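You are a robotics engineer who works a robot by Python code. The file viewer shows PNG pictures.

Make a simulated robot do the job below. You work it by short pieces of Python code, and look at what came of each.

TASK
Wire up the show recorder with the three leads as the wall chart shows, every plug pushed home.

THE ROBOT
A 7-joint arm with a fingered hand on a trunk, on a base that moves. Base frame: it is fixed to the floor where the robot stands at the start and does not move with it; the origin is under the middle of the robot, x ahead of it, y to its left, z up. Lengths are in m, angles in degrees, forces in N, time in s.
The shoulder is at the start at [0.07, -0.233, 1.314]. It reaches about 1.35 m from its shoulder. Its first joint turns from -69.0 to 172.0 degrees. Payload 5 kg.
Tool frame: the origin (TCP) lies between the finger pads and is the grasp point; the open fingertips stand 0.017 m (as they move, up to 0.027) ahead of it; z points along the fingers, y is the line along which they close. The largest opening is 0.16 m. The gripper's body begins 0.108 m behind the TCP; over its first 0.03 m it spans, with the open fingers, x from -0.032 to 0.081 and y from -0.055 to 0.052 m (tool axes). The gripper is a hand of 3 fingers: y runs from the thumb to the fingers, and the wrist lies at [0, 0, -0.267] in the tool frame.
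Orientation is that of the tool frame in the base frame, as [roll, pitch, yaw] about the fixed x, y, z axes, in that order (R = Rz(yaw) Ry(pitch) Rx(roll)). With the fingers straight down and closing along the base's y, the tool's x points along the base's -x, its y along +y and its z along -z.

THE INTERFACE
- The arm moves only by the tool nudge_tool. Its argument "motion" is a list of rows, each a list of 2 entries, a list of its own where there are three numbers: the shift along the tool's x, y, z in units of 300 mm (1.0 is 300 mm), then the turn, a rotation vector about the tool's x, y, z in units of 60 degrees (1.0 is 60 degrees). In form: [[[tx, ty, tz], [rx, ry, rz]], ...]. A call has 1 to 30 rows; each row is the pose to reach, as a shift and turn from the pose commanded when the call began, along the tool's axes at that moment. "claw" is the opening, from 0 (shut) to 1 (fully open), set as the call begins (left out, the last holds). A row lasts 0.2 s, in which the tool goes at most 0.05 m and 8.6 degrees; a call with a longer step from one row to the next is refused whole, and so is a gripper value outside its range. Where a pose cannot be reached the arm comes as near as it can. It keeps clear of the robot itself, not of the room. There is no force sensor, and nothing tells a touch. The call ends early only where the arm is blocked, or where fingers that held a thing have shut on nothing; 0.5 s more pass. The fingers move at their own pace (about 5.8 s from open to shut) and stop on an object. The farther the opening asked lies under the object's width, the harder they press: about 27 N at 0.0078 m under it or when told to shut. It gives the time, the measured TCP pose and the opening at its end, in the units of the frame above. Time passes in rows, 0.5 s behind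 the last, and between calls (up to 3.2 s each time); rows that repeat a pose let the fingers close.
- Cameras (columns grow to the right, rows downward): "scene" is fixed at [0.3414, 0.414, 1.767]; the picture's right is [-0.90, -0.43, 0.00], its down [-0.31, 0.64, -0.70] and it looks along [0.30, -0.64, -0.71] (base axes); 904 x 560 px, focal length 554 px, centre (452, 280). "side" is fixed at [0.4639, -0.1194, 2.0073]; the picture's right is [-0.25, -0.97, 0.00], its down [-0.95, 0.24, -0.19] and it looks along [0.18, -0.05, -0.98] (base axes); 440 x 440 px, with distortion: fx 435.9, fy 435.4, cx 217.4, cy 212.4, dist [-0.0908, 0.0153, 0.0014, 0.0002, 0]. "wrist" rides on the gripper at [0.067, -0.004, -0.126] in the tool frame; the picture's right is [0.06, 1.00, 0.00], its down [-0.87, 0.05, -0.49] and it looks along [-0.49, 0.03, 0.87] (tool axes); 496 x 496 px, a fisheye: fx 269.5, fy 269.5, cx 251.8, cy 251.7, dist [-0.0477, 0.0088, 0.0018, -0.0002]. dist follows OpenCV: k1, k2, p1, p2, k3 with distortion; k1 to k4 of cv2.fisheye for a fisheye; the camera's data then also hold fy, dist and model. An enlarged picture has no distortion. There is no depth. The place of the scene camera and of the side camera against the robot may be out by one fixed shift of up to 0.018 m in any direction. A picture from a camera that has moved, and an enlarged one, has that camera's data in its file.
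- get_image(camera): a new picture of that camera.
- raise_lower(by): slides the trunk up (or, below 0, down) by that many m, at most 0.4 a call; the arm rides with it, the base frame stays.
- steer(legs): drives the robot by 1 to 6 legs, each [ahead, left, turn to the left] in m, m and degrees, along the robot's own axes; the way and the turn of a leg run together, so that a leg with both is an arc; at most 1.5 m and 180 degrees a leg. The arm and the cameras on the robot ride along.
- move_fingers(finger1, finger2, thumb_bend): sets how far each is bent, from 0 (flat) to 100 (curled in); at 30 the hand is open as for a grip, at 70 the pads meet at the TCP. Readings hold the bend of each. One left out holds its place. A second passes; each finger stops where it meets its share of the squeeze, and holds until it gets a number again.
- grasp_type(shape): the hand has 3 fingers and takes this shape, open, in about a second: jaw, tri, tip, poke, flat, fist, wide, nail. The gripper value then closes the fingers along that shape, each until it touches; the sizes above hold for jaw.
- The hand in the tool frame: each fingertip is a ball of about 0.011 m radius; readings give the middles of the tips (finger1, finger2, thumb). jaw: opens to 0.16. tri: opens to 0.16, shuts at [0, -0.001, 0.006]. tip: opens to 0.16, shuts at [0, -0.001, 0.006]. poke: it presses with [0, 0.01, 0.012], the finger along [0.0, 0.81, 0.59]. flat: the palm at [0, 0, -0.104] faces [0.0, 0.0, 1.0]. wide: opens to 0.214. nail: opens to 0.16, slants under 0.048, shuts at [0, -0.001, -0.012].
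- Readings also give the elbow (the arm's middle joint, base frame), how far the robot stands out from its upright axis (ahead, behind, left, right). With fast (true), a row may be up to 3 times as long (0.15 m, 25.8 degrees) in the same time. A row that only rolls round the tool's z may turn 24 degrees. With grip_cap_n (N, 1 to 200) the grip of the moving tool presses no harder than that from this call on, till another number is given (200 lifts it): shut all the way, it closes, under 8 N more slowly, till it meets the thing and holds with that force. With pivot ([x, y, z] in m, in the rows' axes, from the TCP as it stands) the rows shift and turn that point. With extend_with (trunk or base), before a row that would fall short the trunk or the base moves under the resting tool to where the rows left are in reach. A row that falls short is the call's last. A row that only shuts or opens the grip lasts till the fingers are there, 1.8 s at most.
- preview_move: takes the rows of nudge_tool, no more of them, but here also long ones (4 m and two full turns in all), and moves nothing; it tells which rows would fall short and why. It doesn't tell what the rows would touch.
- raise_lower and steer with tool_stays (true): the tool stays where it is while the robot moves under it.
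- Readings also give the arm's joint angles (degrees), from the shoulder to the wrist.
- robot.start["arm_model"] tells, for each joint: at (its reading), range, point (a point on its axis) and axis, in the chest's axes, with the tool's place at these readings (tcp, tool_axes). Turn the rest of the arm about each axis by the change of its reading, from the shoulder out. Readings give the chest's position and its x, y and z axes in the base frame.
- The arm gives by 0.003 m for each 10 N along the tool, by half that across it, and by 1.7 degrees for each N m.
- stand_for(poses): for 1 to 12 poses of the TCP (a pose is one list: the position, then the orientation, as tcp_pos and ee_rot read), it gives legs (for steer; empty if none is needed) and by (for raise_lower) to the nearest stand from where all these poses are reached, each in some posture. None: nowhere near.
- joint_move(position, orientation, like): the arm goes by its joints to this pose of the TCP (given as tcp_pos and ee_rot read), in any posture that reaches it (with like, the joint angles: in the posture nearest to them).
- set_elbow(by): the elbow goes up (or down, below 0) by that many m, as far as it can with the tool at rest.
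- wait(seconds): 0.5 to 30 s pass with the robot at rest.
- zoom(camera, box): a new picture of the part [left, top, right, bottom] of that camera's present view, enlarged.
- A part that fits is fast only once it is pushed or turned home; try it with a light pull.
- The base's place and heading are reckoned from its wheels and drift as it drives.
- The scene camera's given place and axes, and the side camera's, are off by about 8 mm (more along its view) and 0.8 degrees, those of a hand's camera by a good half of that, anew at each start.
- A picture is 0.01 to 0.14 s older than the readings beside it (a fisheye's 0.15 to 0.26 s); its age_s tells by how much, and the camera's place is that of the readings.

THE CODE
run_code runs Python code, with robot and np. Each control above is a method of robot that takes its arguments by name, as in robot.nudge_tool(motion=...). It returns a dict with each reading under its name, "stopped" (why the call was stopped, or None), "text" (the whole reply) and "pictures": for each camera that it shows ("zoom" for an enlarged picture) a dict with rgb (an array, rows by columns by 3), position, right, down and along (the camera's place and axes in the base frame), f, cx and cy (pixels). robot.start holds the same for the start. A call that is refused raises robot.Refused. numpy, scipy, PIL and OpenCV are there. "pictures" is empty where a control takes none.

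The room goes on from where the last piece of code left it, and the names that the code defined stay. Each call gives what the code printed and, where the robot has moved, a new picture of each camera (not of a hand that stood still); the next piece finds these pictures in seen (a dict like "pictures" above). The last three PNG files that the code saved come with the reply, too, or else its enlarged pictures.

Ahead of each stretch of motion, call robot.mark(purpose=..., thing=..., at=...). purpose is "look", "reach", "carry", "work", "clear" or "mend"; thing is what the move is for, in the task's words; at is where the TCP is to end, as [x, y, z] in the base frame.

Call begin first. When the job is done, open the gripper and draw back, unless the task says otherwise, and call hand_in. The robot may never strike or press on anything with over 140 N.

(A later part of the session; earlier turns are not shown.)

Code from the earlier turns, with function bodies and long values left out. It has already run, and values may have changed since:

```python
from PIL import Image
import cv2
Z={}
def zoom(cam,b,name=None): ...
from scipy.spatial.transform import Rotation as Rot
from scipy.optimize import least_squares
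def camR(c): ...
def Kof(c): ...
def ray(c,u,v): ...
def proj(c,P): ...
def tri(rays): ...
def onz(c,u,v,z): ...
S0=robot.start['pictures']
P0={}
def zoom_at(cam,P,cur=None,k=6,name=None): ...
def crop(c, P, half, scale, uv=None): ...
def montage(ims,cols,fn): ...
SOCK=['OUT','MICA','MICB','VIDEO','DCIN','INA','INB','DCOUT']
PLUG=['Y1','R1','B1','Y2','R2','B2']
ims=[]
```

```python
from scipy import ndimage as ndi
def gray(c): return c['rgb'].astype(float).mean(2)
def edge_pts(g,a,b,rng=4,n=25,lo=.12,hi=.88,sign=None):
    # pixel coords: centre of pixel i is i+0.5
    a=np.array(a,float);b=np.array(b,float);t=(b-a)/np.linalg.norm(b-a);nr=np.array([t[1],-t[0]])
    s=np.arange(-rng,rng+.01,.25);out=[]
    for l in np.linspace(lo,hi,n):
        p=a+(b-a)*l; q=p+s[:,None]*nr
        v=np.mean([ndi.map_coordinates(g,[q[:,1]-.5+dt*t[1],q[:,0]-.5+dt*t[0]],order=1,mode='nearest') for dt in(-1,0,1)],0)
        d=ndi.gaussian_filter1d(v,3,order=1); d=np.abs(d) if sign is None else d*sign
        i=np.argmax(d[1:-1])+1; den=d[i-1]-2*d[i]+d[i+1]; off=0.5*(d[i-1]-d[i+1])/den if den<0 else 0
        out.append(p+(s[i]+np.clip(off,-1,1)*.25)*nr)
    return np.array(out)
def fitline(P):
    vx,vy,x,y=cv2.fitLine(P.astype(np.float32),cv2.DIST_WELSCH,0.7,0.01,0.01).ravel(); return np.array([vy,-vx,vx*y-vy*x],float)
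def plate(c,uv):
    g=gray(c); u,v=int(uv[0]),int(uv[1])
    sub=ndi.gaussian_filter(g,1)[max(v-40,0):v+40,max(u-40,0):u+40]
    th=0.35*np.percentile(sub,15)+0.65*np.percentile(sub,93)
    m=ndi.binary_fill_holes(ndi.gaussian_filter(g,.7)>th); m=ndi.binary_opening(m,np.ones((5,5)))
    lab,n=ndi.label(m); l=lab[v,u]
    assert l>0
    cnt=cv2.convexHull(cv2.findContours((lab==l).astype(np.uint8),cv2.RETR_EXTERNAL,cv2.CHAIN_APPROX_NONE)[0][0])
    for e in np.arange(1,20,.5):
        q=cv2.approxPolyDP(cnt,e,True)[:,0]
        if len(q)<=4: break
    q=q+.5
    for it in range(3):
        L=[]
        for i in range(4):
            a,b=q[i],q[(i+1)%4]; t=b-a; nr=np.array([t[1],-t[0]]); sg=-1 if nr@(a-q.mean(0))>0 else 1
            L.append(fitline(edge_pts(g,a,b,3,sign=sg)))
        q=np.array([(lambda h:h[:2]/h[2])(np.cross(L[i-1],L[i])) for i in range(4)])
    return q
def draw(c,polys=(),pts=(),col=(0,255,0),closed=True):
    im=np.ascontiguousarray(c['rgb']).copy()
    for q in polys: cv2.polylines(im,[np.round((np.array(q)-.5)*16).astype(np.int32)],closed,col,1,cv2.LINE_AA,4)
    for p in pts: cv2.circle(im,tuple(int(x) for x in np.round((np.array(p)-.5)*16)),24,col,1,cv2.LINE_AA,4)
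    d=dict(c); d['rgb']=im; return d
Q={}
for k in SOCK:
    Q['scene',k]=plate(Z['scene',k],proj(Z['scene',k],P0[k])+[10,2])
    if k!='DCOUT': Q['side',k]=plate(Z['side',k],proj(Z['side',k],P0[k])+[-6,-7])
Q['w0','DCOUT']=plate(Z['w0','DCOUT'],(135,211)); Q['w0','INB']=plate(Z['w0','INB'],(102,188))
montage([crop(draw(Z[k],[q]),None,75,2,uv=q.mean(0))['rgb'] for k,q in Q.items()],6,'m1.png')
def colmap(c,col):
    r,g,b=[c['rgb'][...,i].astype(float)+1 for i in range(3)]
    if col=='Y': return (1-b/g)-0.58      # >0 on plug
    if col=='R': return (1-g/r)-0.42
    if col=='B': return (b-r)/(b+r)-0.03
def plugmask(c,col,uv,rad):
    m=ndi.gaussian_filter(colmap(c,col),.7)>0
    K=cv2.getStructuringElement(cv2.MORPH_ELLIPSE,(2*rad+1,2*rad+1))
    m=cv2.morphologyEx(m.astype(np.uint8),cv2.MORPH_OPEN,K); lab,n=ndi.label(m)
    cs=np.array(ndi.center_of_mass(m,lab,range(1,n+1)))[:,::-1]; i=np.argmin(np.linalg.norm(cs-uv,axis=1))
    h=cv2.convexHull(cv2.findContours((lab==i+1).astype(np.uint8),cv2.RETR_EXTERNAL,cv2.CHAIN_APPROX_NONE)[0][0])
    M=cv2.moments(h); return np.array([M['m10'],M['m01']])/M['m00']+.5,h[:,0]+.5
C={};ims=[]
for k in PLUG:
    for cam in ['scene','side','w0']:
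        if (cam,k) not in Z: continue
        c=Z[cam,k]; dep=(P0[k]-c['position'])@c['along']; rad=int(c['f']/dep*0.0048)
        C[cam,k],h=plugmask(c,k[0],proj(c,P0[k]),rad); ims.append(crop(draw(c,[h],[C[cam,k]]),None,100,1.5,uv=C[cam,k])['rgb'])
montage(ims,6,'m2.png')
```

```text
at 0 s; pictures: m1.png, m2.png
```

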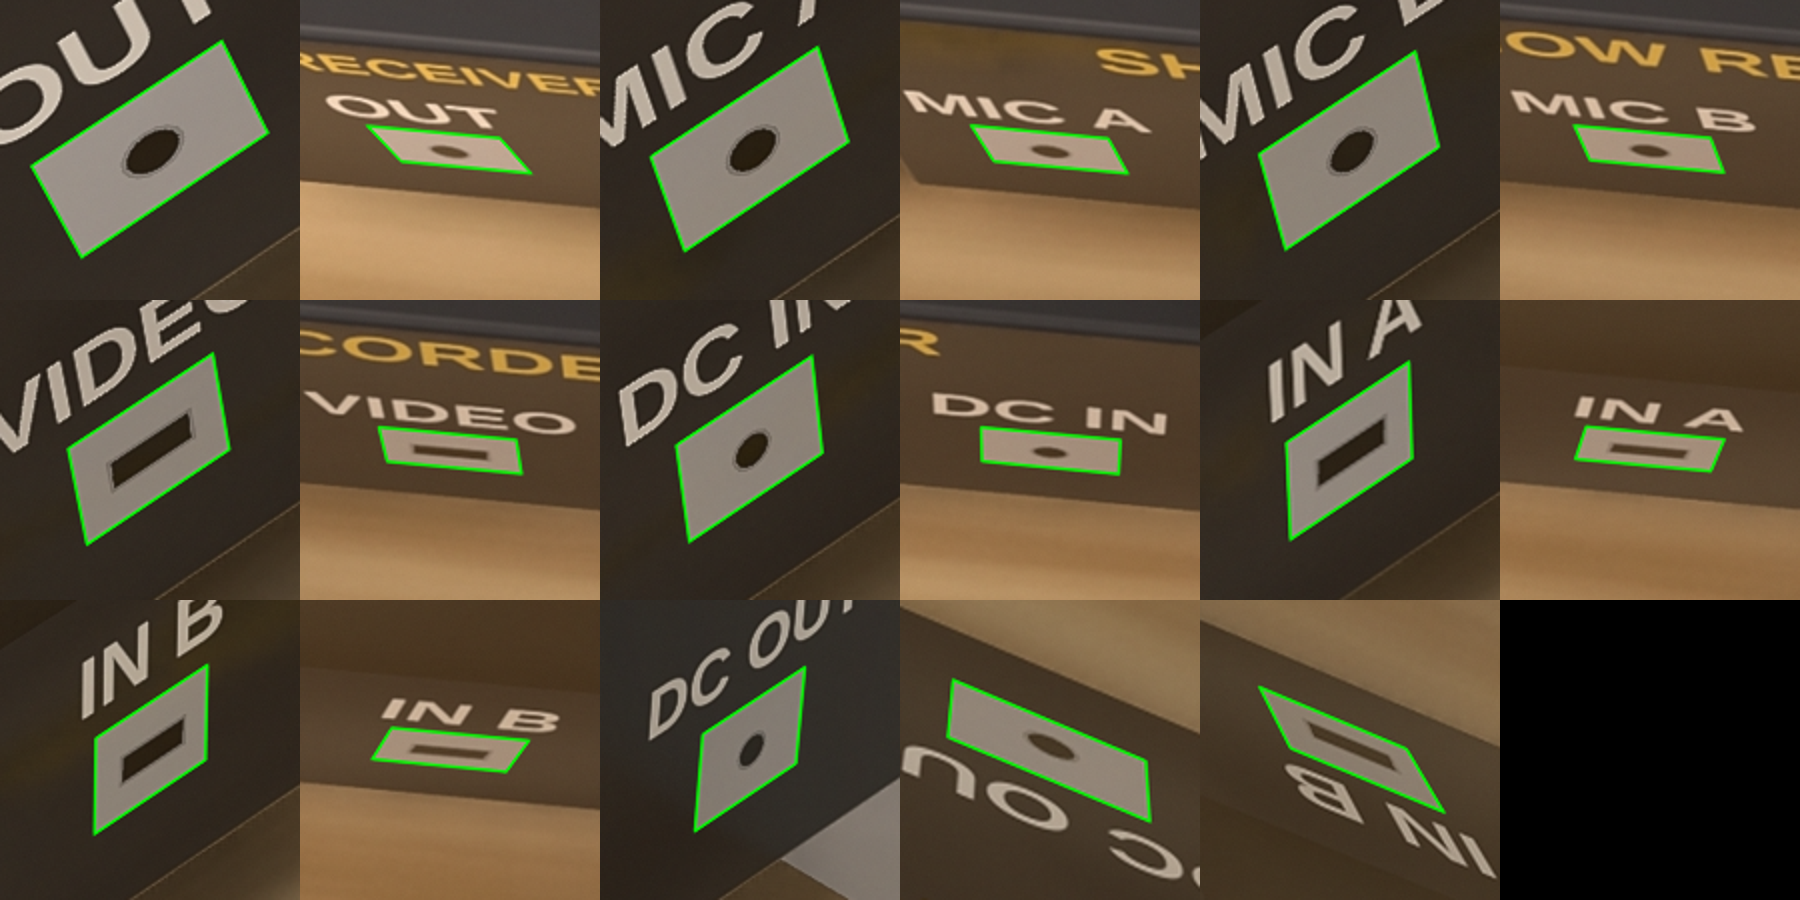

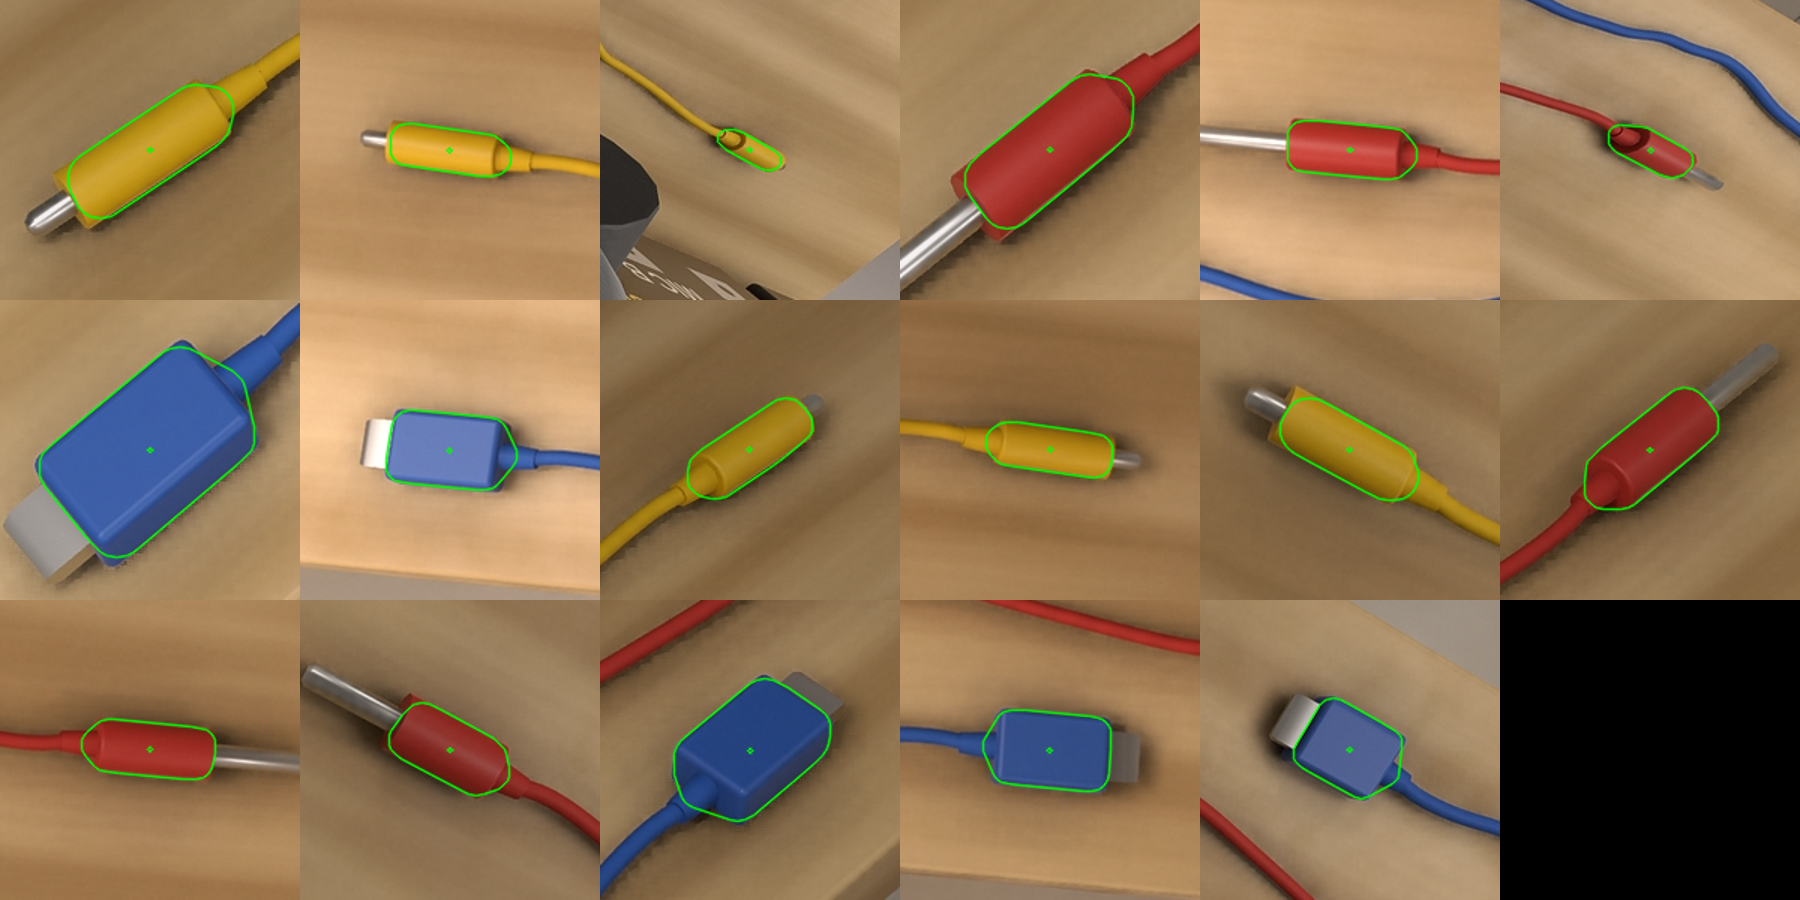

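```python
def Rof(e): return Rot.from_euler('xyz',e,degrees=True).as_matrix()
def eul(R): return Rot.from_matrix(R).as_euler('xyz',degrees=True)
def rv(v): return Rot.from_rotvec(v).as_matrix()
UP=np.array([0,0,1.])
PAR=dict(scene=np.zeros(6),side=np.zeros(6),wrist=np.zeros(6),shift=np.zeros(3),yaw=np.radians([-20.5]),pw=np.array([.026,.026]),zt=np.array([.94]))
PRI={}
for k in SOCK: PAR[k]=P0[k].copy()
for k in PLUG+['cornerR']: PAR[k]=P0[k].copy()
def fix(c,cam,par=None):
    par=par or PAR
    if cam in('scene','side'): d=par[cam]; sh=par['shift']
    else: d=par['wrist']+(par[cam] if (cam in par and cam!='wrist') else 0); sh=0
    R=camR(c); o=dict(c); o['position']=np.array(c['position'])+R.T@d[:3]+sh
    o['right'],o['down'],o['along']=rv(d[3:])@R
    return o
def axes(par=None):
    y=(par or PAR)['yaw'][0]; return np.array([np.cos(y),np.sin(y),0]),np.array([-np.sin(y),np.cos(y),0])
def corners(k,par=None):
    par=par or PAR; n,l=axes(par); w,h=par['pw']/2
    return np.array([par[k]+a*w*l+b*h*UP for a,b in[(1,1),(-1,1),(-1,-1),(1,-1)]])
OBS=[]
def add_plate(c,cam,k,q,sig=.4):
    pr=proj(fix(c,cam),corners(k)); best=None
    for s in(1,-1):
        for r in range(4):
            qq=np.roll(q[::s],r,0); e=np.sum(((qq-qq.mean(0))-(pr-pr.mean(0)))**2)
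            if best is None or e<best[0]: best=(e,qq)
    OBS.append((c,cam,k,(lambda par,k=k:corners(k,par)),best[1],sig))
def add_pt(c,cam,k,uv,sig): OBS.append((c,cam,k,(lambda par,k=k:par[k][:3]),np.array(uv,float),sig))
def add_fixed(c,cam,name,P,uv,sig): OBS.append((c,cam,name,(lambda par,P=np.array(P):P),np.array(uv,float),sig))
for (cam,k),q in Q.items(): add_plate(Z[cam,k],cam,k,q)
for (cam,k),uv in C.items(): add_pt(Z[cam,k],cam,k,uv,1.2)
add_pt(Z['b'],'scene','cornerR',(852.5,386),1.5); add_pt(Z['s2'],'side','cornerR',(380,423.5),1.2); add_pt(Z['w0','cornerR'],'w0','cornerR',(162.5,342.5),1.2)
st=robot.start; tips=np.array(st['tcp_pos'])+np.array(st['fingertips'])@Rof(st['ee_rot']).T
for i,uv in enumerate([(434,485),(339,462),(571,213)]): add_fixed(Z['hand_scene'],'scene','tip%d'%i,tips[i],uv,6)
RAD=dict(Y=.006,R=.007,B=.0065)
DEV=[['OUT'],['MICA','MICB','VIDEO','DCIN'],['INA','INB'],['DCOUT']]
EXTRA=[]
def priors(par):
    r=[]
    for c in('scene','side'): r+=list(par[c][:3]/np.array([.007,.007,.012]))+list(par[c][3:]/np.radians(.6))
    r+=list(par['shift']/.009)+list(par['wrist'][:3]/np.array([.003,.003,.005]))+list(par['wrist'][3:]/np.radians(.35))
    n,l=axes(par)
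    for k in PLUG: r.append((par[k][2]-par['zt'][0]-RAD[k[0]])/.0007)
    r.append((par['cornerR'][2]-par['zt'][0])/.0005)
    for D in DEV:
        for k in D[1:]: r+=[(par[k]-par[D[0]])@n/.0001,(par[k]-par[D[0]])[2]/.003]
    for k in par:
        if k[0]=='w' and k!='wrist': r+=list(par[k][:3]/.0004)+list(par[k][3:]/np.radians(.12))
    for f in EXTRA: r+=list(np.ravel(f(par)))
    return r
def BA(show=True):
    keys=list(PAR); sz=np.cumsum([0]+[len(PAR[k]) for k in keys])
    un=lambda x:{k:x[sz[i]:sz[i+1]] for i,k in enumerate(keys)}
    def res(x):
        par=un(x); r=[np.array(priors(par))]
        for c,cam,k,f,uv,s in OBS: r.append(np.ravel(proj(fix(c,cam,par),f(par))-uv)/s)
        return np.concatenate(r)
    s=least_squares(res,np.concatenate([PAR[k] for k in keys]),x_scale=.001,loss='soft_l1',f_scale=2.5,max_nfev=40)
    PAR.update(un(s.x)); sd=un(np.sqrt(np.diag(np.linalg.pinv(s.jac.T@s.jac))))
    if show:
        print('cost',s.cost,len(s.fun))
        for k in keys: print(k,PAR[k],'+-',sd[k])
        print([(cam,k,round(float(np.abs(proj(fix(c,cam),f(PAR))-uv).max()),1)) for c,cam,k,f,uv,sg in OBS if np.abs(proj(fix(c,cam),f(PAR))-uv).max()>2*sg])
PAR['w0']=np.zeros(6)
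BA()
n,l=axes(); print(np.degrees(PAR['yaw']))
for k in SOCK+PLUG+['cornerR']: print(k,round(PAR[k]@n,4),round(PAR[k]@l,4),round(PAR[k][2],4))
```

```text
cost 20.22198025383298 224
scene [-0.0031  0.0028  0.0111  0.0168 -0.     -0.0037] +- [0.0049 0.0053 0.0084 0.0025 0.0034 0.0035]
side [ 0.0037  0.0017 -0.0028  0.0077 -0.0016 -0.0026] +- [0.0049 0.0048 0.0079 0.0027 0.0019 0.0044]
wrist [-0.0004 -0.002  -0.0075 -0.0009 -0.0034  0.0051] +- [0.0029 0.0015 0.0024 0.0031 0.0032 0.0041]
shift [ 0.0005 -0.0038 -0.0066] +- [0.0053 0.0064 0.0066]
yaw [-0.3463] +- [0.0045]
pw [0.0283 0.0224] +- [0.0003 0.0003]
zt [0.8979] +- [0.0043]
OUT [0.8934 0.1068 0.9831] +- [0.0045 0.0067 0.0036]
MICA [ 0.8519 -0.0082  0.9829] +- [0.0039 0.0057 0.0036]
MICB [ 0.8287 -0.0725  0.9828] +- [0.0035 0.0051 0.0036]
VIDEO [ 0.8028 -0.1443  0.9829] +- [0.0032 0.0045 0.0036]
DCIN [ 0.7782 -0.2124  0.9828] +- [0.0029 0.004  0.0036]
INA [ 0.7384 -0.323   0.9828] +- [0.0024 0.0033 0.0036]
INB [ 0.7077 -0.408   0.9827] +- [0.002  0.003  0.0036]
DCOUT [ 0.6617 -0.5357  0.9826] +- [0.0017 0.003  0.0036]
Y1 [0.8167 0.0564 0.9039] +- [0.0039 0.0062 0.0044]
R1 [0.6887 0.0531 0.9051] +- [0.0032 0.0061 0.0044]
B1 [0.6962 0.1784 0.9043] +- [0.0036 0.0072 0.0044]
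Y2 [ 0.5891 -0.4858  0.9041] +- [0.0016 0.0029 0.0043]
R2 [ 0.5229 -0.4059  0.9052] +- [0.0018 0.0029 0.0043]
B2 [ 0.517  -0.319   0.9047] +- [0.0019 0.0032 0.0043]
cornerR [ 0.4093 -0.5131  0.8976] +- [0.0024 0.003  0.0043]
w0 [-0.     -0.     -0.     -0.0001 -0.0004  0.0006] +- [0.0004 0.0004 0.0004 0.002  0.002  0.002 ]
[]
[-19.8408]
OUT 0.8041 0.4037 0.9831
MICA 0.8041 0.2814 0.9829
MICB 0.8041 0.213 0.9828
VIDEO 0.8041 0.1367 0.9829
DCIN 0.8041 0.0643 0.9828
INA 0.8042 -0.0532 0.9828
INB 0.8042 -0.1436 0.9827
DCOUT 0.8042 -0.2794 0.9826
Y1 0.7491 0.3303 0.9039
R1 0.6298 0.2837 0.9051
B1 0.5943 0.4041 0.9043
Y2 0.719 -0.257 0.9041
R2 0.6296 -0.2044 0.9052
B2 0.5946 -0.1246 0.9047
cornerR 0.5591 -0.3437 0.8976
at 0 s; pictures: none, as the robot has not moved
```

```python
def nlz(p): n,l=axes(); p=np.array(p); return np.stack([p@n,p@l,p[...,2]],-1)
def W(a,b,z): n,l=axes(); return a*n+b*l+z*UP
def onn(c,u,v,d):
    n,l=axes(); o,r=ray(c,u,v); return o+r*(d-o@n)/(r@n)
a=fix(Z['a'],'scene'); b=fix(Z['b'],'scene'); D=PAR['OUT']@axes()[0]
for nm,c,pts in [('rx',a,[(198,469),(360,368),(394,450),(246,550)]),('rec',a,[(392,337),(708,141),(716,234),(426,428)]),('mon',b,[(293,181),(505,58),(496,273),(307,399)]),('bat',b,[(526,134),(621,76),(608,197),(519,257)])]:
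    print(nm,[nlz(onn(c,u,v,D)) for u,v in pts])
print('back of rx top',nlz(onz(a,161,425,onn(a,198,469,D)[2])),'shelf back',nlz(onz(a,217,552,PAR['zt'][0])))
def Rtool(f,tilt,roll=0):
    f=np.array(f,float); f[2]=0; f/=np.linalg.norm(f); t=np.radians(tilt)
    z=-np.cos(t)*UP+np.sin(t)*f; x=-np.cos(t)*f-np.sin(t)*UP
    return rv(f*np.radians(roll))@np.c_[x,np.cross(z,x),z]
CMD=dict(p=np.array(st['tcp_pos']),R=Rof(st['ee_rot'])); LAST=dict(st)
def rows(poses):
    return [[(CMD['R'].T@(p-CMD['p'])/.3).tolist(),(np.degrees(Rot.from_matrix(CMD['R'].T@R).as_rotvec())/60).tolist()] for p,R in poses]
n,l=axes()
for tilt in(0,20):
    seq=[]
    for pl,so in[('Y2','DCOUT'),('Y1','DCIN'),('R1','OUT')]:
        seq+=[(PAR[pl]+[0,0,.005],Rtool(l if pl[1]=='1' else -l,tilt)),(PAR[so]-.02*n,Rtool(n,tilt))]
    print(robot.preview_move(motion=rows(seq))['text'])
    seq=[]
    for pl,so in[('R2','MICB'),('B2','INB'),('B1','VIDEO')]:
        seq+=[(PAR[pl]+[0,0,.005],Rtool(l if pl[1]=='1' else -l,tilt)),(PAR[so]-.02*n,Rtool(n,tilt))]
    print(robot.preview_move(motion=rows(seq))['text'])
```

```text
rx [array([0.8041, 0.4613, 1.0506]), array([0.8041, 0.3448, 1.0495]), array([0.8041, 0.3456, 0.9522]), array([0.8041, 0.463 , 0.9523])]
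rec [array([0.8041, 0.3171, 1.059 ]), array([0.8041, 0.0294, 1.0568]), array([0.8041, 0.0302, 0.9502]), array([0.8041, 0.3181, 0.9526])]
mon [array([0.8041, 0.001 , 1.1476]), array([ 0.8041, -0.1955,  1.1476]), array([ 0.8041, -0.1963,  0.9511]), array([0.8041, 0.003 , 0.9529])]
bat [array([ 0.8041, -0.2226,  1.0699]), array([ 0.8041, -0.3314,  1.0689]), array([ 0.8041, -0.3316,  0.9513]), array([ 0.8041, -0.2229,  0.9515])]
back of rx top [0.8536 0.4627 1.0506] shelf back [0.8595 0.4765 0.8979]
would fall short: row 3, 4, 5, 6 (row 3: joint 1, 2 at its end (1 is at the shoulder); short by 0.265 m and 39.0 degrees; another posture of the arm reaches the last pose; with extend_with the robot looks for a place from which the rows are in reach)
fingertips at the last pose, as now bent (base frame): [[0.89, 0.205, 0.977], [0.919, 0.195, 0.978], [0.843, 0.029, 0.979]]
would fall short: row 2, 3, 5, 6 (row 2: joint 1, 2 at its end (1 is at the shoulder); short by 0.139 m and 28.0 degrees; another posture of the arm reaches the last pose; with extend_with the robot looks for a place from which the rows are in reach)
fingertips at the last pose, as now bent (base frame): [[0.8, -0.046, 0.977], [0.828, -0.056, 0.977], [0.752, -0.222, 0.979]]
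would fall short: row 3, 4, 5, 6 (row 3: joint 1, 2 at its end (1 is at the shoulder); short by 0.167 m and 24.0 degrees; another posture of the arm reaches the last pose; with extend_with the robot looks for a place from which the rows are in reach)
fingertips at the last pose, as now bent (base frame): [[0.893, 0.204, 0.973], [0.92, 0.195, 0.983], [0.844, 0.029, 0.98]]
would fall short: row 1, 2, 3, 4, 5, 6 (row 1: joint 7 at its end (1 is at the shoulder); short by 0.033 m and 11.0 degrees; another posture of the arm reaches the last pose; with extend_with the robot looks for a place from which the rows are in reach)
fingertips at the last pose, as now bent (base frame): [[0.803, -0.047, 0.972], [0.829, -0.056, 0.983], [0.754, -0.223, 0.979]]
at 0 s; pictures: scene, wrist, side
```

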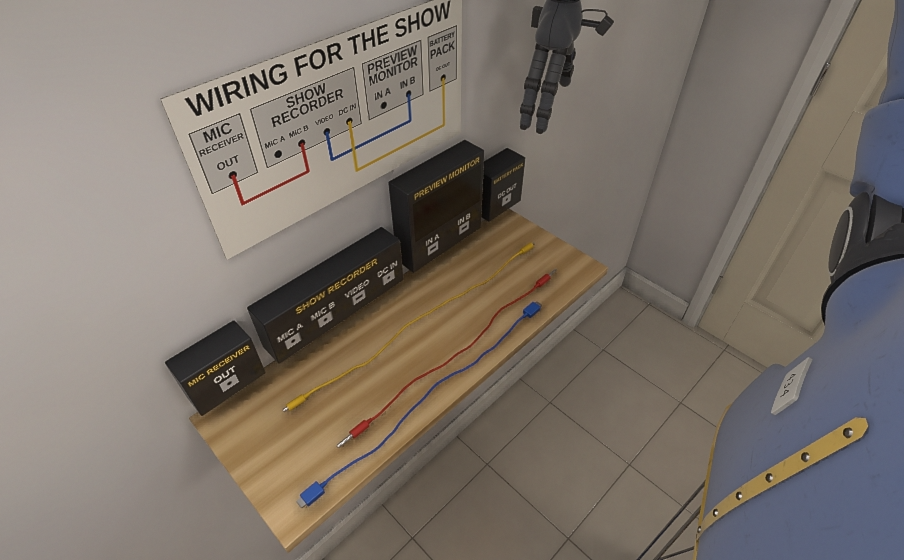

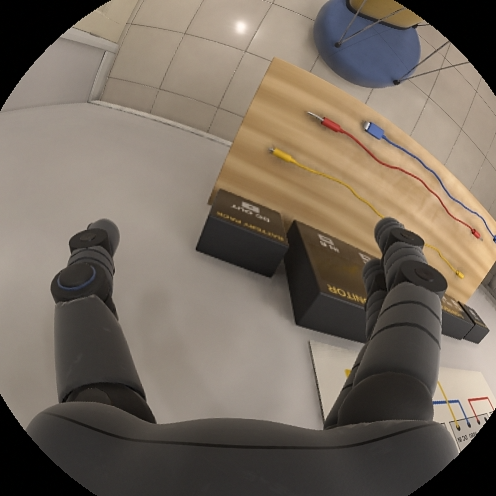

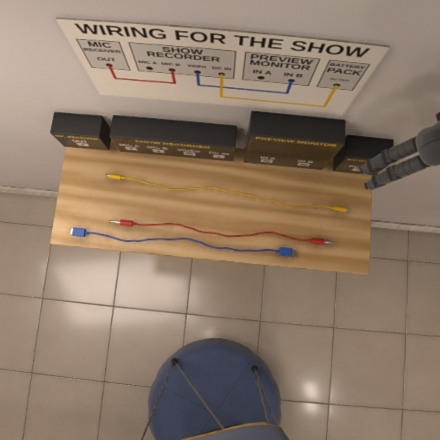

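```python
AM=st['arm_model']; q0=np.array(AM['at']); QR=np.array(AM['range']); AP=np.array(AM['point']); AX=np.array(AM['axis']); AX/=np.linalg.norm(AX,axis=1)[:,None]
def fk(q,chest=None,cR=None):
    R=np.eye(3);t=np.zeros(3);pts=[];ax=[]
    for i in range(7):
        pts.append(R@AP[i]+t); ax.append(R@AX[i])
        Ri=cv2.Rodrigues(AX[i]*np.radians(q[i]-q0[i]))[0]; t=t+R@(AP[i]-Ri@AP[i]); R=R@Ri
    c=np.array(LAST['chest position']) if chest is None else chest; cR=np.array(LAST['chest axes']).T if cR is None else cR
    return cR@(R@AM['tcp']+t)+c, cR@R@np.array(AM['tool_axes']).T, np.array(pts)@cR.T+c, np.array(ax)@cR.T
print(fk(q0)[:3])
def ik(p,R,qi,chest=None,cR=None,it=60,center=0.0):
    q=np.array(qi,float)
    for _ in range(it):
        pp,RR,pts,ax=fk(q,chest,cR); e=np.r_[p-pp,.3*Rot.from_matrix(R@RR.T).as_rotvec()]
        J=np.r_[np.cross(ax,pp-pts).T,.3*ax.T]
        Ji=J.T@np.linalg.inv(J@J.T+1e-5*np.eye(6)); dq=np.degrees(Ji@e)
        if center:
            g=np.exp(-(q-QR[:,0])/15)-np.exp(-(QR[:,1]-q)/15); dq+=(np.eye(7)-Ji@J)@g*center
        dq*=min(1,15/np.abs(dq).max()); q=np.clip(q+dq,QR[:,0],QR[:,1])
        if np.abs(dq).max()<.02: break
    return q,np.linalg.norm(e)
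def margin(q): return np.min(np.minimum(q-QR[:,0],QR[:,1]-q))
rng=np.random.default_rng(0)
np.set_printoptions(precision=4,suppress=True,linewidth=170)
tilt=15
for k,p,R in [('Y2',PAR['Y2'],Rtool(-l,tilt)),('DCOUT',PAR['DCOUT']-.02*n,Rtool(n,tilt)),('Y1',PAR['Y1'],Rtool(l,tilt)),('OUT',PAR['OUT']-.02*n,Rtool(n,tilt)),('B1',PAR['B1'],Rtool(l,tilt)),('B2',PAR['B2'],Rtool(-l,tilt))]:
    sol=[]
    for i in range(40):
        q,e=ik(p,R,rng.uniform(QR[:,0],QR[:,1]),center=20,it=100)
        if e<1e-3 and all(np.abs(q-s).max()>25 for s in sol): sol.append(q)
    print(k)
    for q in sorted(sol,key=lambda q:-margin(q))[:5]: print('  ',np.round(q),round(margin(q)),'elbow',nlz(fk(q)[2][3]))
```

```text
(array([ 0.5903, -0.5333,  1.2415]), array([[-1.    ,  0.0002,  0.0017],
       [ 0.0002,  1.    , -0.0043],
       [-0.0017, -0.0043, -1.    ]]), array([[ 0.07  , -0.1464,  1.3138],
       [ 0.07  , -0.2344,  1.3138],
       [ 0.0885, -0.3541,  1.4309],
       [ 0.1693, -0.6297,  1.702 ],
       [ 0.5528, -0.4882,  1.5828],
       [ 0.5898, -0.5322,  1.5082],
       [ 0.5899, -0.5324,  1.4532]]))
Y2
   [ 115.   58. -133.  119.  -80.   -2.  166.] 4 elbow [ 0.586  -0.5279  1.4278]
   [-52. 133.  25. 120. -63.   3. 169.] 3 elbow [ 0.5924 -0.4625  1.5292]
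   [ 114.  -21.  130.  121.   38.    8. -165.] 2 elbow [0.5539 0.1391 1.5066]
DCOUT
   [-31. 121.  13. 122. -52.  -3.  68.] 22 elbow [ 0.4835 -0.5796  1.5504]
   [124.  -9. 128. 122.  45.  -2.  93.] 14 elbow [0.5725 0.0211 1.6086]
   [ 117.   76. -119.  121.  -77.   -9.   63.] 7 elbow [ 0.4794 -0.6456  1.3753]
Y1
   [ 100.   20. -113.   94.  -55.    7.    5.] 29 elbow [ 0.7022 -0.1653  1.3896]
OUT
   [ 111.    0. -121.   82.  -65.   10.  101.] 19 elbow [0.6368 0.0108 1.4934]
B1
   [ 101.   11. -112.  103.  -54.    0.   22.] 30 elbow [ 0.6877 -0.0764  1.4042]
B2
   [ 116.   41. -134.  133.  -73.    1. -167.] 5 elbow [ 0.6481 -0.3879  1.4798]
   [ -57.  145.   35.  133.  -62.    2. -166.] 2 elbow [ 0.6388 -0.3398  1.5439]
at 0 s; pictures: none, as the robot has not moved
```

```python
import itertools,time
def poseset(tilt):
    return [('Y2',PAR['Y2'],Rtool(-l,tilt)),('DCOUT',PAR['DCOUT']-.06*n,Rtool(n,tilt)),('B2',PAR['B2']+.0*l,Rtool(-l,tilt)),('R2',PAR['R2']+.15*l,Rtool(-l,tilt)),('VIDEO',PAR['VIDEO']-.08*n+.05*UP,Rtool(n,tilt)),('OUT',PAR['OUT']-.06*n+.04*UP,Rtool(n,tilt)),('Y1',PAR['Y1'],Rtool(l,tilt)),('B1',PAR['B1']+.05*UP,Rtool(l,tilt))]
def evalstand(bn,bl,hd,h,tilt=15,show=False):
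    chest=W(bn,bl,h); cR=Rof([0,0,hd]); q=q0.copy(); ms=[]
    for k,p,R in poseset(tilt):
        q,e=ik(p,R,q,chest,cR,it=25,center=25); ms.append(margin(q) if e<2e-3 else -e*200)
        if show: print(k,np.round(q),round(ms[-1]),nlz(fk(q,chest,cR)[2][3]))
        elif ms[-1]<-5: break
    return min(ms)
t0=time.time(); out=[]
for bn,bl,hd,h in itertools.product([-.2,-.1,0],[.15,.3,.45,.6],[-20,0,20,40],[1.31,1.5]):
    out.append((evalstand(bn,bl,hd,h),bn,bl,hd,h))
print(time.time()-t0)
for o in sorted(out,reverse=True)[:45]: print(np.round(o,2))
```

```text
2.8241941928863525
[24.41 -0.2   0.6  20.    1.31]
[23.5  -0.2   0.45 20.    1.31]
[22.56 -0.1   0.6  20.    1.5 ]
[18.52 -0.2   0.3  40.    1.31]
[17.81 -0.1   0.6   0.    1.31]
[15.42 -0.2   0.6  20.    1.5 ]
[15.34 -0.1   0.3  20.    1.5 ]
[14.5  -0.1   0.3  20.    1.31]
[14.47 -0.1   0.6  20.    1.31]
[14.34  0.    0.6   0.    1.5 ]
[13.81 -0.1   0.6   0.    1.5 ]
[13.52 -0.2   0.3  20.    1.31]
[13.29 -0.1   0.6  40.    1.5 ]
[13.15 -0.2   0.15 40.    1.31]
[12.55  0.    0.3  20.    1.5 ]
[12.44 -0.1   0.45 20.    1.31]
[12.36 -0.2   0.45 20.    1.5 ]
[12.25  0.    0.6  20.    1.5 ]
[12.17 -0.2   0.3  20.    1.5 ]
[11.95 -0.2   0.45 40.    1.31]
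[11.83 -0.1   0.45 40.    1.5 ]
[11.62 -0.2   0.3  40.    1.5 ]
[10.89 -0.2   0.15 40.    1.5 ]
[10.59 -0.2   0.6  40.    1.31]
[10.48 -0.1   0.3  40.    1.5 ]
[9.9  0.   0.45 0.   1.5 ]
[ 9.81 -0.1   0.45 20.    1.5 ]
[ 9.51 -0.2   0.45 40.    1.5 ]
[ 9.37 -0.1   0.3  40.    1.31]
[ 9.3  -0.1   0.6  40.    1.31]
[ 8.55 -0.1   0.15 40.    1.5 ]
[7.82 0.   0.6  0.   1.31]
[7.74 0.   0.45 0.   1.31]
[ 7.3   0.    0.45 40.    1.5 ]
[ 7.26  0.    0.45 20.    1.5 ]
[ 7.23  0.    0.6  40.    1.5 ]
[ 7.01 -0.1   0.45  0.    1.31]
[ 6.16 -0.1   0.15 40.    1.31]
[ 6.13 -0.2   0.15 20.    1.5 ]
[ 5.58 -0.1   0.15 20.    1.5 ]
[ 5.25  0.    0.3  40.    1.5 ]
[5.11 0.   0.3  0.   1.5 ]
[ 4.44 -0.2   0.6   0.    1.31]
[ 4.24  0.    0.3  20.    1.31]
[ 4.18 -0.2   0.45  0.    1.31]
at 0 s; pictures: none, as the robot has not moved
```

```python
for s in [(-.1,.35,20,1.31),(-.1,.35,20,1.45),(-.15,.45,20,1.31),(-.1,.55,10,1.4)]:
    for tilt in(0,25):
        print(s,tilt,W(s[0],s[1],0)); evalstand(*s,tilt=tilt,show=True)
r=robot.stand_for(poses=[list(map(float,np.r_[p,eul(R)])) for k,p,R in poseset(15)]); print(r['text'])
```

```text
(-0.1, 0.35, 20, 1.31) 0 [0.0247 0.3632 0.    ]
Y2 [ 25. 117. -72.  91. -45.  24. 119.] 30 [ 0.3646 -0.2309  1.5182]
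DCOUT [  9. 123. -66.  88. -35.  35.  33.] 24 [ 0.3871 -0.1737  1.5914]
B2 [ 32. 123. -75. 117. -44.  10. 132.] 24 [ 0.3029 -0.2444  1.5559]
R2 [ 26. 119. -64. 118. -48.   9. 139.] 26 [ 0.3493 -0.2305  1.5374]
VIDEO [ -3. 122. -21. 115. -55.  20.  66.] 25 [ 0.4417 -0.1178  1.6019]
OUT [-39. 130.  20. 109. -56.  21.  86.] 17 [0.5633 0.0645 1.5853]
Y1 [-44. 125.  13. 109. -49.  13.  -9.] 22 [0.5821 0.0339 1.5275]
B1 [-41. 128.  22. 127. -53.   8.  11.] 17 [0.573  0.0556 1.5625]
(-0.1, 0.35, 20, 1.31) 25 [0.0247 0.3632 0.    ]
Y2 [  3. 117. -55.  99. -54.   1. 131.] 30 [ 0.4322 -0.1714  1.5391]
DCOUT [ 19. 129. -83. 102.  -6.  12.  39.] 18 [ 0.3116 -0.1964  1.625 ]
B2 [  3. 120. -51. 123. -57.  -8. 150.] 21 [ 0.4234 -0.156   1.575 ]
R2 [-10. 120. -35. 122. -61.  -5. 157.] 15 [ 0.4716 -0.1164  1.5639]
VIDEO [ 15. 119. -33. 130. -51. -12.  70.] 14 [ 0.3898 -0.1875  1.5679]
OUT [-37. 129.  21. 123. -58. -11.  97.] 18 [0.5586 0.0503 1.585 ]
Y1 [-28. 106.   2. 110. -37.  15. -20.] 34 [ 0.523  -0.1261  1.437 ]
B1 [-22. 107.   4. 131. -40.   3.  -5.] 13 [ 0.5145 -0.1284  1.4578]
(-0.1, 0.35, 20, 1.45) 0 [0.0247 0.3632 0.    ]
Y2 [ 25. 107. -80.  86. -37.  19. 120.] 40 [ 0.412  -0.2319  1.5701]
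DCOUT [  7. 113. -69.  85. -30.  28.  34.] 34 [ 0.4293 -0.1939  1.6404]
B2 [ 27. 112. -82. 111. -34.   3. 132.] 33 [ 0.3792 -0.2395  1.6151]
R2 [ 26. 108. -73. 112. -42.   0. 137.] 32 [ 0.4068 -0.232   1.5826]
VIDEO [-12. 109. -16. 112. -57.   8.  63.] 27 [ 0.493  -0.1434  1.6196]
OUT [-52. 131.  20. 107. -46.  13.  87.] 14 [0.6065 0.1034 1.6592]
Y1 [-60. 129.  13. 104. -35.   8.  -7.] 6 [0.6251 0.1004 1.6037]
B1 [-57. 132.  20. 123. -41.  -2.   9.] 9 [0.62   0.1235 1.6343]
(-0.1, 0.35, 20, 1.45) 25 [0.0247 0.3632 0.    ]
Y2 [  5. 103. -57.  92. -54.  -7. 129.] 30 [ 0.4599 -0.1981  1.5554]
DCOUT [  5. 118. -84.  98.   8.   4.  43.] 29 [ 0.4115 -0.1851  1.6848]
B2 [  1. 105. -53. 115. -58. -18. 149.] 23 [ 0.4632 -0.1899  1.5744]
R2 [-22. 104. -25. 114. -64. -16. 155.] 17 [ 0.5059 -0.1536  1.5528]
VIDEO [  2. 111. -36. 126. -42. -24.  66.] 18 [ 0.4552 -0.1752  1.6327]
OUT [-53. 130.  21. 120. -49. -22.  97.] 13 [0.6083 0.1014 1.6537]
Y1 [-53. 114.   5. 104. -14.  12. -18.] 13 [ 0.5843 -0.0377  1.5645]
B1 [-48. 114.   7. 125. -20.  -5. -10.] 18 [ 0.5735 -0.0502  1.5808]
(-0.15, 0.45, 20, 1.31) 0 [0.0116 0.4742 0.    ]
Y2 [ 19. 111. -72.  73. -45.  33. 109.] 36 [ 0.3543 -0.1213  1.4799]
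DCOUT [ -3. 118. -67.  70. -26.  47.  32.] 29 [ 0.3923 -0.0572  1.5478]
B2 [ 28. 122. -78. 103. -41.  18. 123.] 25 [ 0.2702 -0.1383  1.5521]
R2 [ 24. 119. -68. 105. -45.  16. 129.] 28 [ 0.304  -0.1265  1.5401]
VIDEO [  0. 123. -30. 105. -53.  25.  54.] 24 [ 0.3789 -0.0314  1.6008]
OUT [-32. 126.   9. 104. -55.  23.  75.] 21 [0.4928 0.1097 1.5832]
Y1 [-37. 120.   4. 103. -49.  16. -20.] 27 [0.5102 0.0778 1.5201]
B1 [-29. 122.   7. 124. -54.   9.  -3.] 20 [0.4863 0.0672 1.5564]
(-0.15, 0.45, 20, 1.31) 25 [0.0116 0.4742 0.    ]
Y2 [  5. 113. -58.  84. -52.   6. 119.] 32 [ 0.3884 -0.086   1.5012]
DCOUT [ 13. 124. -86.  86.   2.  22.  41.] 23 [ 0.3089 -0.0955  1.5879]
B2 [  8. 120. -60. 111. -52.  -4. 137.] 27 [ 0.3552 -0.076   1.5678]
R2 [ -3. 119. -46. 111. -56.  -2. 143.] 28 [ 0.3978 -0.0443  1.5595]
VIDEO [ 25. 121. -48. 120. -45.  -6.  56.] 24 [ 0.2975 -0.1181  1.5624]
OUT [-26. 121.   8. 120. -55. -11.  83.] 24 [0.4744 0.0555 1.5651]
Y1 [-12. 104. -14. 102. -39.  22. -31.] 42 [ 0.444  -0.0614  1.4302]
B1 [  8. 106. -28. 125. -41.  11. -17.] 19 [ 0.4045 -0.0892  1.4602]
(-0.1, 0.55, 10, 1.4) 0 [0.0926 0.5513 0.    ]
Y2 [  4.  99. -50.  61. -51.  29.  97.] 33 [ 0.3659 -0.0881  1.4655]
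DCOUT [-20. 109. -44.  60. -35.  44.  19.] 38 [ 0.4064 -0.0425  1.542 ]
B2 [ 21. 112. -73.  96. -39.  16. 116.] 35 [ 0.29   -0.1033  1.5705]
R2 [ 16. 109. -62.  99. -43.  12. 121.] 38 [ 0.3161 -0.0952  1.5573]
VIDEO [-12. 117. -21. 104. -51.  18.  48.] 30 [ 0.3951 -0.0114  1.6318]
OUT [-43. 127.  15. 108. -50.  15.  72.] 20 [0.5174 0.1328 1.631 ]
Y1 [-52. 124.  10. 103. -41.  11. -23.] 14 [0.5361 0.1205 1.5724]
B1 [-44. 123.  12. 126. -48.  -0.  -8.] 18 [0.5116 0.1    1.6018]
(-0.1, 0.55, 10, 1.4) 25 [0.0926 0.5513 0.    ]
Y2 [  0. 100. -44.  74. -57.  -3. 107.] 27 [ 0.3708 -0.0836  1.4749]
DCOUT [  4. 113. -75.  78.   3.  23.  35.] 34 [ 0.3285 -0.0751  1.5939]
B2 [  3. 110. -54. 104. -52. -11. 128.] 32 [ 0.3499 -0.0738  1.565 ]
R2 [-13. 109. -35. 105. -57. -11. 135.] 27 [ 0.3962 -0.0448  1.5582]
VIDEO [ 13. 115. -46. 119. -35. -11.  48.] 25 [ 0.3079 -0.0751  1.6191]
OUT [-39. 120.  14. 123. -48. -19.  78.] 21 [0.4927 0.0769 1.608 ]
Y1 [-43. 109.   3. 100. -26.  22. -34.] 23 [0.4672 0.0041 1.5156]
B1 [-12.  99. -14. 124. -41.   6. -28.] 20 [ 0.392  -0.0687  1.4791]
legs: [[0.0, 0.0, 15.0]]
by: 0.1
at 0 s; pictures: scene, wrist, side
```

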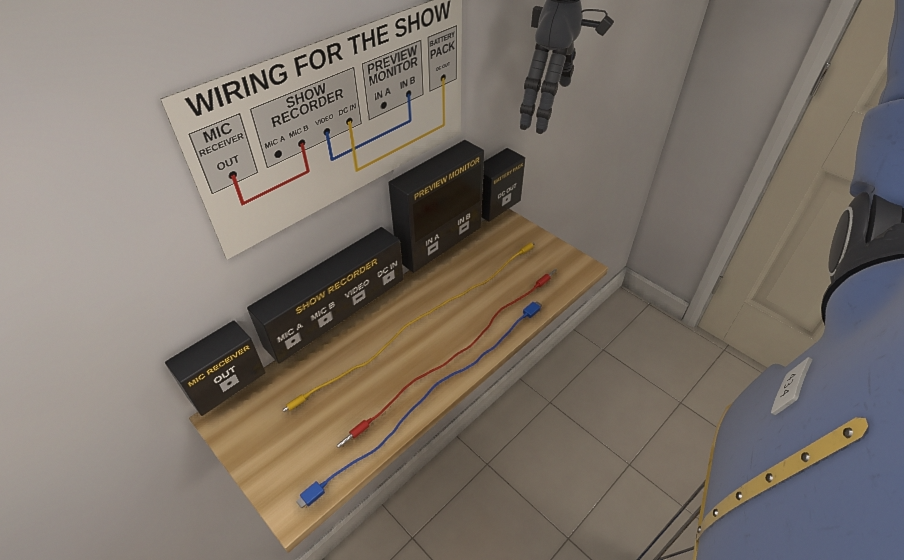

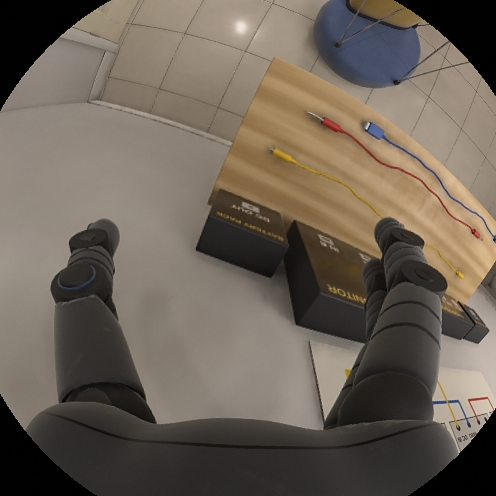

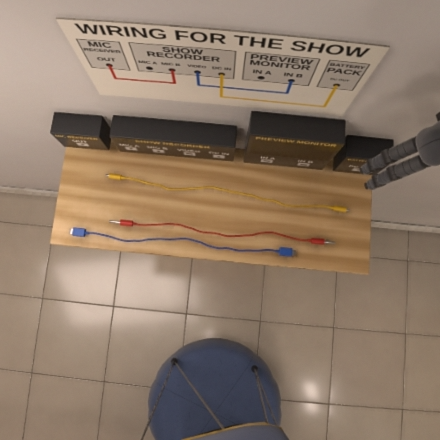

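```python
def upd(r,show=True):
    LAST.update({k:v for k,v in r.items() if k!='pictures'})
    if show: print({k:r.get(k) for k in['stopped','time','tcp_pos','ee_rot','finger_gap','bend','fingertips','joint angles','chest position']},'nlz',nlz(r['tcp_pos']))
    return r
def mark(purpose,thing,at): robot.mark(purpose=purpose,thing=thing,at=[round(float(x),4) for x in at])
mark('reach','yellow lead',st['tcp_pos'])
r=upd(robot.steer(legs=[[0.05,0.42,17]],tool_stays=True)); print(r['text'])
r=upd(robot.grasp_type(shape='nail'))
```

```text
{'stopped': "stopped in leg 1: the robot was blocked (the scanner: something stands in the base's way); the commanded pose is now the measured one", 'time': 9.3, 'tcp_pos': [0.5869, -0.5477, 1.2367], 'ee_rot': [-179.9, 0.0, 179.4], 'finger_gap': 0.1598, 'bend': [30.0, 30.0, 30.0], 'fingertips': [[0.0139, 0.0901, 0.0056], [-0.0148, 0.0906, 0.0056], [-0.001, -0.0917, 0.0057]], 'joint angles': [10.4, 129.5, -32.4, 87.6, -72.6, 39.0, 0.6], 'chest position': [0.0092, 0.2831, 1.3124]} nlz [ 0.738  -0.316   1.2367]
time: 9.3
tcp_pos: [0.5869, -0.5477, 1.2367]
ee_rot: [-179.9, 0.0, 179.4]
finger_gap: 0.1598
shape: jaw
bend: [30.0, 30.0, 30.0]
fingertips: [[0.0139, 0.0901, 0.0056], [-0.0148, 0.0906, 0.0056], [-0.001, -0.0917, 0.0057]]
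joint angles: [10.4, 129.5, -32.4, 87.6, -72.6, 39.0, 0.6]
elbow: [0.1752, -0.365, 1.6558]
trunk travel left (down, up): [-0.704, 0.236]
robot x, y, heading: [0.0031, 0.2953, 11.1]
stands out: [0.475, 0.28, 0.28, 1.042]
chest position: [0.0092, 0.2831, 1.3124]
chest axes: [[0.9811, 0.1933, -0.0016], [-0.1933, 0.9811, 0.0066], [0.0028, -0.0062, 1.0]]
stopped in leg 1: the robot was blocked (the scanner: something stands in the base's way); the commanded pose is now the measured one
{'stopped': None, 'time': 10.2, 'tcp_pos': [0.587, -0.5477, 1.2367], 'ee_rot': [-179.9, 0.0, 179.4], 'finger_gap': 0.1598, 'bend': [30.0, 30.0, 30.0], 'fingertips': [[0.0139, 0.0901, 0.0056], [-0.0148, 0.0906, 0.0056], [-0.001, -0.0917, 0.0057]], 'joint angles': [10.4, 129.5, -32.4, 87.6, -72.6, 39.0, 0.6], 'chest position': [0.0092, 0.2831, 1.3124]} nlz [ 0.738  -0.316   1.2367]
at 10 s; pictures: scene, wrist, side
```

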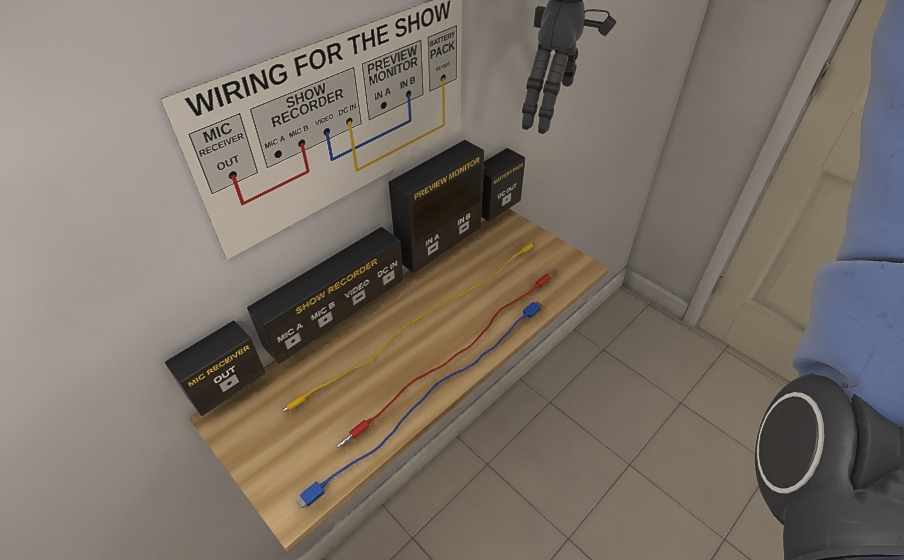

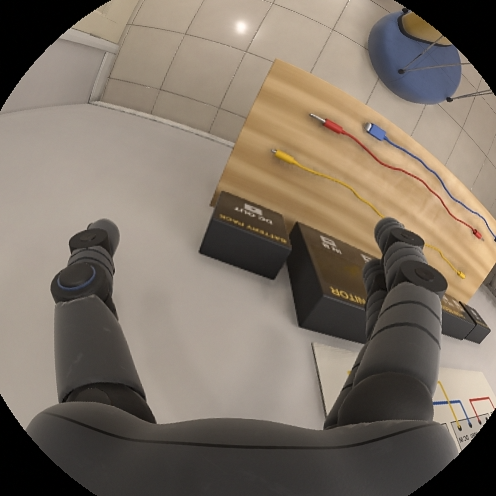

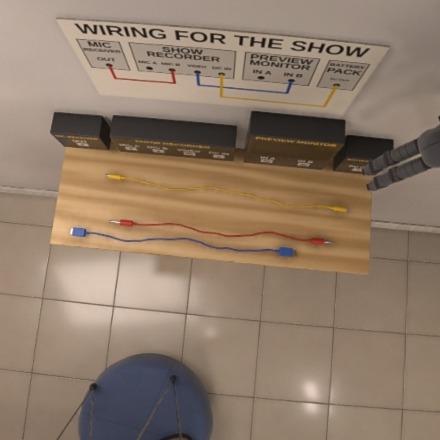

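```python
CMD=dict(p=np.array(LAST['tcp_pos']),R=Rof(LAST['ee_rot']))
b=nlz(LAST['chest position']); print(b)
for hd in(11.1,25):
  for tilt in(0,15,25):
    print(hd,tilt); evalstand(b[0],b[1],hd,b[2],tilt=tilt,show=True)
for tilt in(0,15,25):
    for S in ([('Y2','DCOUT'),('Y1','DCIN'),('R1','OUT')],[('R2','MICB'),('B2','INB'),('B1','VIDEO')]):
        seq=[]
        for pl,so in S: seq+=[(PAR[pl]+[0,0,.005],Rtool(l if pl[1]=='1' else -l,tilt)),(PAR[so]-.02*n,Rtool(n,tilt))]
        print(tilt,robot.preview_move(motion=rows(seq))['text'].split('\n')[0])
print({c:{k:v for k,v in p.items() if k in('position','along')} for c,p in seen.items()})
zoom('wrist',[370,0,496,150]); zoom('side',[0,300,140,440])
```

```text
[-0.0874  0.2694  1.3124]
11.1 0
Y2 [  4. 112. -41.  99. -50.  17. 127.] 34 [ 0.371  -0.3354  1.5085]
DCOUT [ -2. 120. -39.  96. -46.  27.  37.] 27 [ 0.3741 -0.2955  1.5786]
B2 [ 12. 114. -45. 122. -52.   5. 143.] 22 [ 0.3385 -0.3478  1.5241]
R2 [ -4. 112. -25. 121. -55.   5. 150.] 22 [ 0.3965 -0.3187  1.507 ]
VIDEO [-30. 127.  13. 114. -56.  20.  75.] 20 [ 0.4886 -0.1658  1.5953]
OUT [-54. 144.  39. 102. -58.  23.  90.] 3 [0.5829 0.0457 1.5709]
Y1 [-58. 140.  31. 104. -48.  15.  -2.] 7 [0.6008 0.0187 1.5232]
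B1 [-56. 143.  41. 120. -54.  11.  16.] 4 [0.5918 0.0476 1.5535]
11.1 15
Y2 [-13. 116. -28. 103. -55.   6. 134.] 29 [ 0.4198 -0.2888  1.5306]
DCOUT [ 15. 121. -53. 105. -37.  11.  39.] 26 [ 0.302  -0.3407  1.5742]
B2 [-12. 117. -24. 125. -59.  -3. 154.] 18 [ 0.4172 -0.2806  1.5489]
R2 [-27. 119.  -6. 123. -62.  -0. 160.] 12 [ 0.4704 -0.2363  1.5369]
VIDEO [-26. 123.  11. 123. -56.   1.  80.] 21 [ 0.4695 -0.2005  1.5858]
OUT [-53. 143.  41. 111. -59.   4.  97.] 4 [0.5792 0.0356 1.5754]
Y1 [-55. 133.  25. 107. -33.  14.  -5.] 11 [ 0.583  -0.0603  1.5168]
B1 [-52. 135.  34. 125. -39.   5.  12.] 12 [ 0.5768 -0.0398  1.546 ]
11.1 25
Y2 [-24. 118. -20. 104. -59.  -0. 141.] 25 [ 0.4593 -0.2485  1.5364]
DCOUT [ 21. 122. -61. 110. -26.   2.  38.] 25 [ 0.2681 -0.3539  1.577 ]
B2 [-27. 122. -12. 126. -64.  -6. 163.] 9 [ 0.4736 -0.2198  1.5556]
R2 [-38. 125.   2. 123. -66.  -2. 168.] 4 [ 0.5181 -0.1673  1.5457]
VIDEO [-24. 122.  10. 129. -55. -13.  83.] 15 [ 0.4646 -0.2133  1.5776]
OUT [-53. 144.  41. 116. -61.  -8. 102.] 3 [0.5806 0.0425 1.5746]
Y1 [-53. 128.  21. 108. -22.  15.  -7.] 13 [ 0.5708 -0.104   1.5048]
B1 [-50. 130.  28. 126. -28.   2.   6.] 16 [ 0.5644 -0.0914  1.5326]
25 0
Y2 [ 31. 121. -79. 100. -44.  19. 125.] 26 [ 0.3832 -0.2887  1.5372]
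DCOUT [ 17. 126. -72.  97. -36.  29.  37.] 21 [ 0.3949 -0.2353  1.6109]
B2 [ 35. 125. -78. 124. -45.   6. 139.] 20 [ 0.3408 -0.2988  1.5617]
R2 [ 31. 120. -68. 124. -49.   5. 146.] 20 [ 0.3926 -0.2823  1.5383]
VIDEO [ -1. 122. -21. 119. -55.  19.  73.] 25 [ 0.4866 -0.1568  1.6046]
OUT [-39. 131.  21. 109. -56.  21.  92.] 16 [0.6001 0.0482 1.5866]
Y1 [-44. 125.  14. 110. -48.  12.  -2.] 22 [0.6207 0.0175 1.5297]
B1 [-43. 130.  24. 127. -53.   8.  18.] 17 [0.6139 0.0567 1.5642]
25 15
Y2 [ 19. 119. -69. 104. -50.   6. 132.] 28 [ 0.4278 -0.2501  1.5531]
DCOUT [ 26. 131. -81. 106. -23.  15.  40.] 16 [ 0.3347 -0.2617  1.6245]
B2 [ 19. 122. -64. 127. -53.  -4. 150.] 17 [ 0.4166 -0.2446  1.5754]
R2 [  8. 118. -48. 126. -57.  -2. 157.] 15 [ 0.47   -0.2094  1.5603]
VIDEO [  7. 121. -26. 128. -54.  -0.  78.] 16 [ 0.4628 -0.193   1.5922]
OUT [-38. 130.  22. 118. -58.   2.  99.] 17 [0.5966 0.0416 1.5901]
Y1 [-35. 114.   8. 112. -40.  10.  -9.] 31 [ 0.5963 -0.0872  1.4882]
B1 [-35. 119.  16. 130. -43.   2.  10.] 14 [ 0.5976 -0.0527  1.5255]
25 25
Y2 [  7. 119. -60. 106. -54.  -1. 139.] 28 [ 0.468  -0.2133  1.5574]
DCOUT [ 21. 133. -87. 111.  -5.   6.  42.] 14 [ 0.3356 -0.2413  1.6495]
B2 [  2. 121. -51. 128. -58.  -9. 160.] 12 [ 0.4782 -0.1871  1.5799]
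R2 [-10. 119. -34. 126. -63.  -5. 166.] 6 [ 0.5236 -0.1457  1.5643]
VIDEO [ 11. 120. -30. 133. -53. -14.  80.] 11 [ 0.4552 -0.2071  1.5833]
OUT [-39. 131.  23. 123. -60. -10. 104.] 16 [0.5983 0.0535 1.5917]
Y1 [-27. 105.   2. 113. -37.  10. -15.] 31 [ 0.572  -0.1575  1.4316]
B1 [-28. 110.   9. 132. -38.  -1.   3.] 12 [ 0.5786 -0.1281  1.4734]
0 every row is in reach
0 every row is in reach
15 every row is in reach
15 every row is in reach
25 every row is in reach
25 every row is in reach
{'scene': {'position': array([0.3414, 0.414 , 1.767 ]), 'along': array([ 0.3038, -0.6356, -0.7097])}, 'wrist': {'position': array([ 0.5195, -0.5496,  1.3622]), 'along': array([ 0.4918,  0.022 , -0.8705])}, 'side': {'position': array([ 0.4639, -0.1195,  2.0073]), 'along': array([ 0.1838, -0.0465, -0.9819])}}
at 10 s; pictures: scene, wrist, side, 063_zoom.png, 064_zoom.png
```

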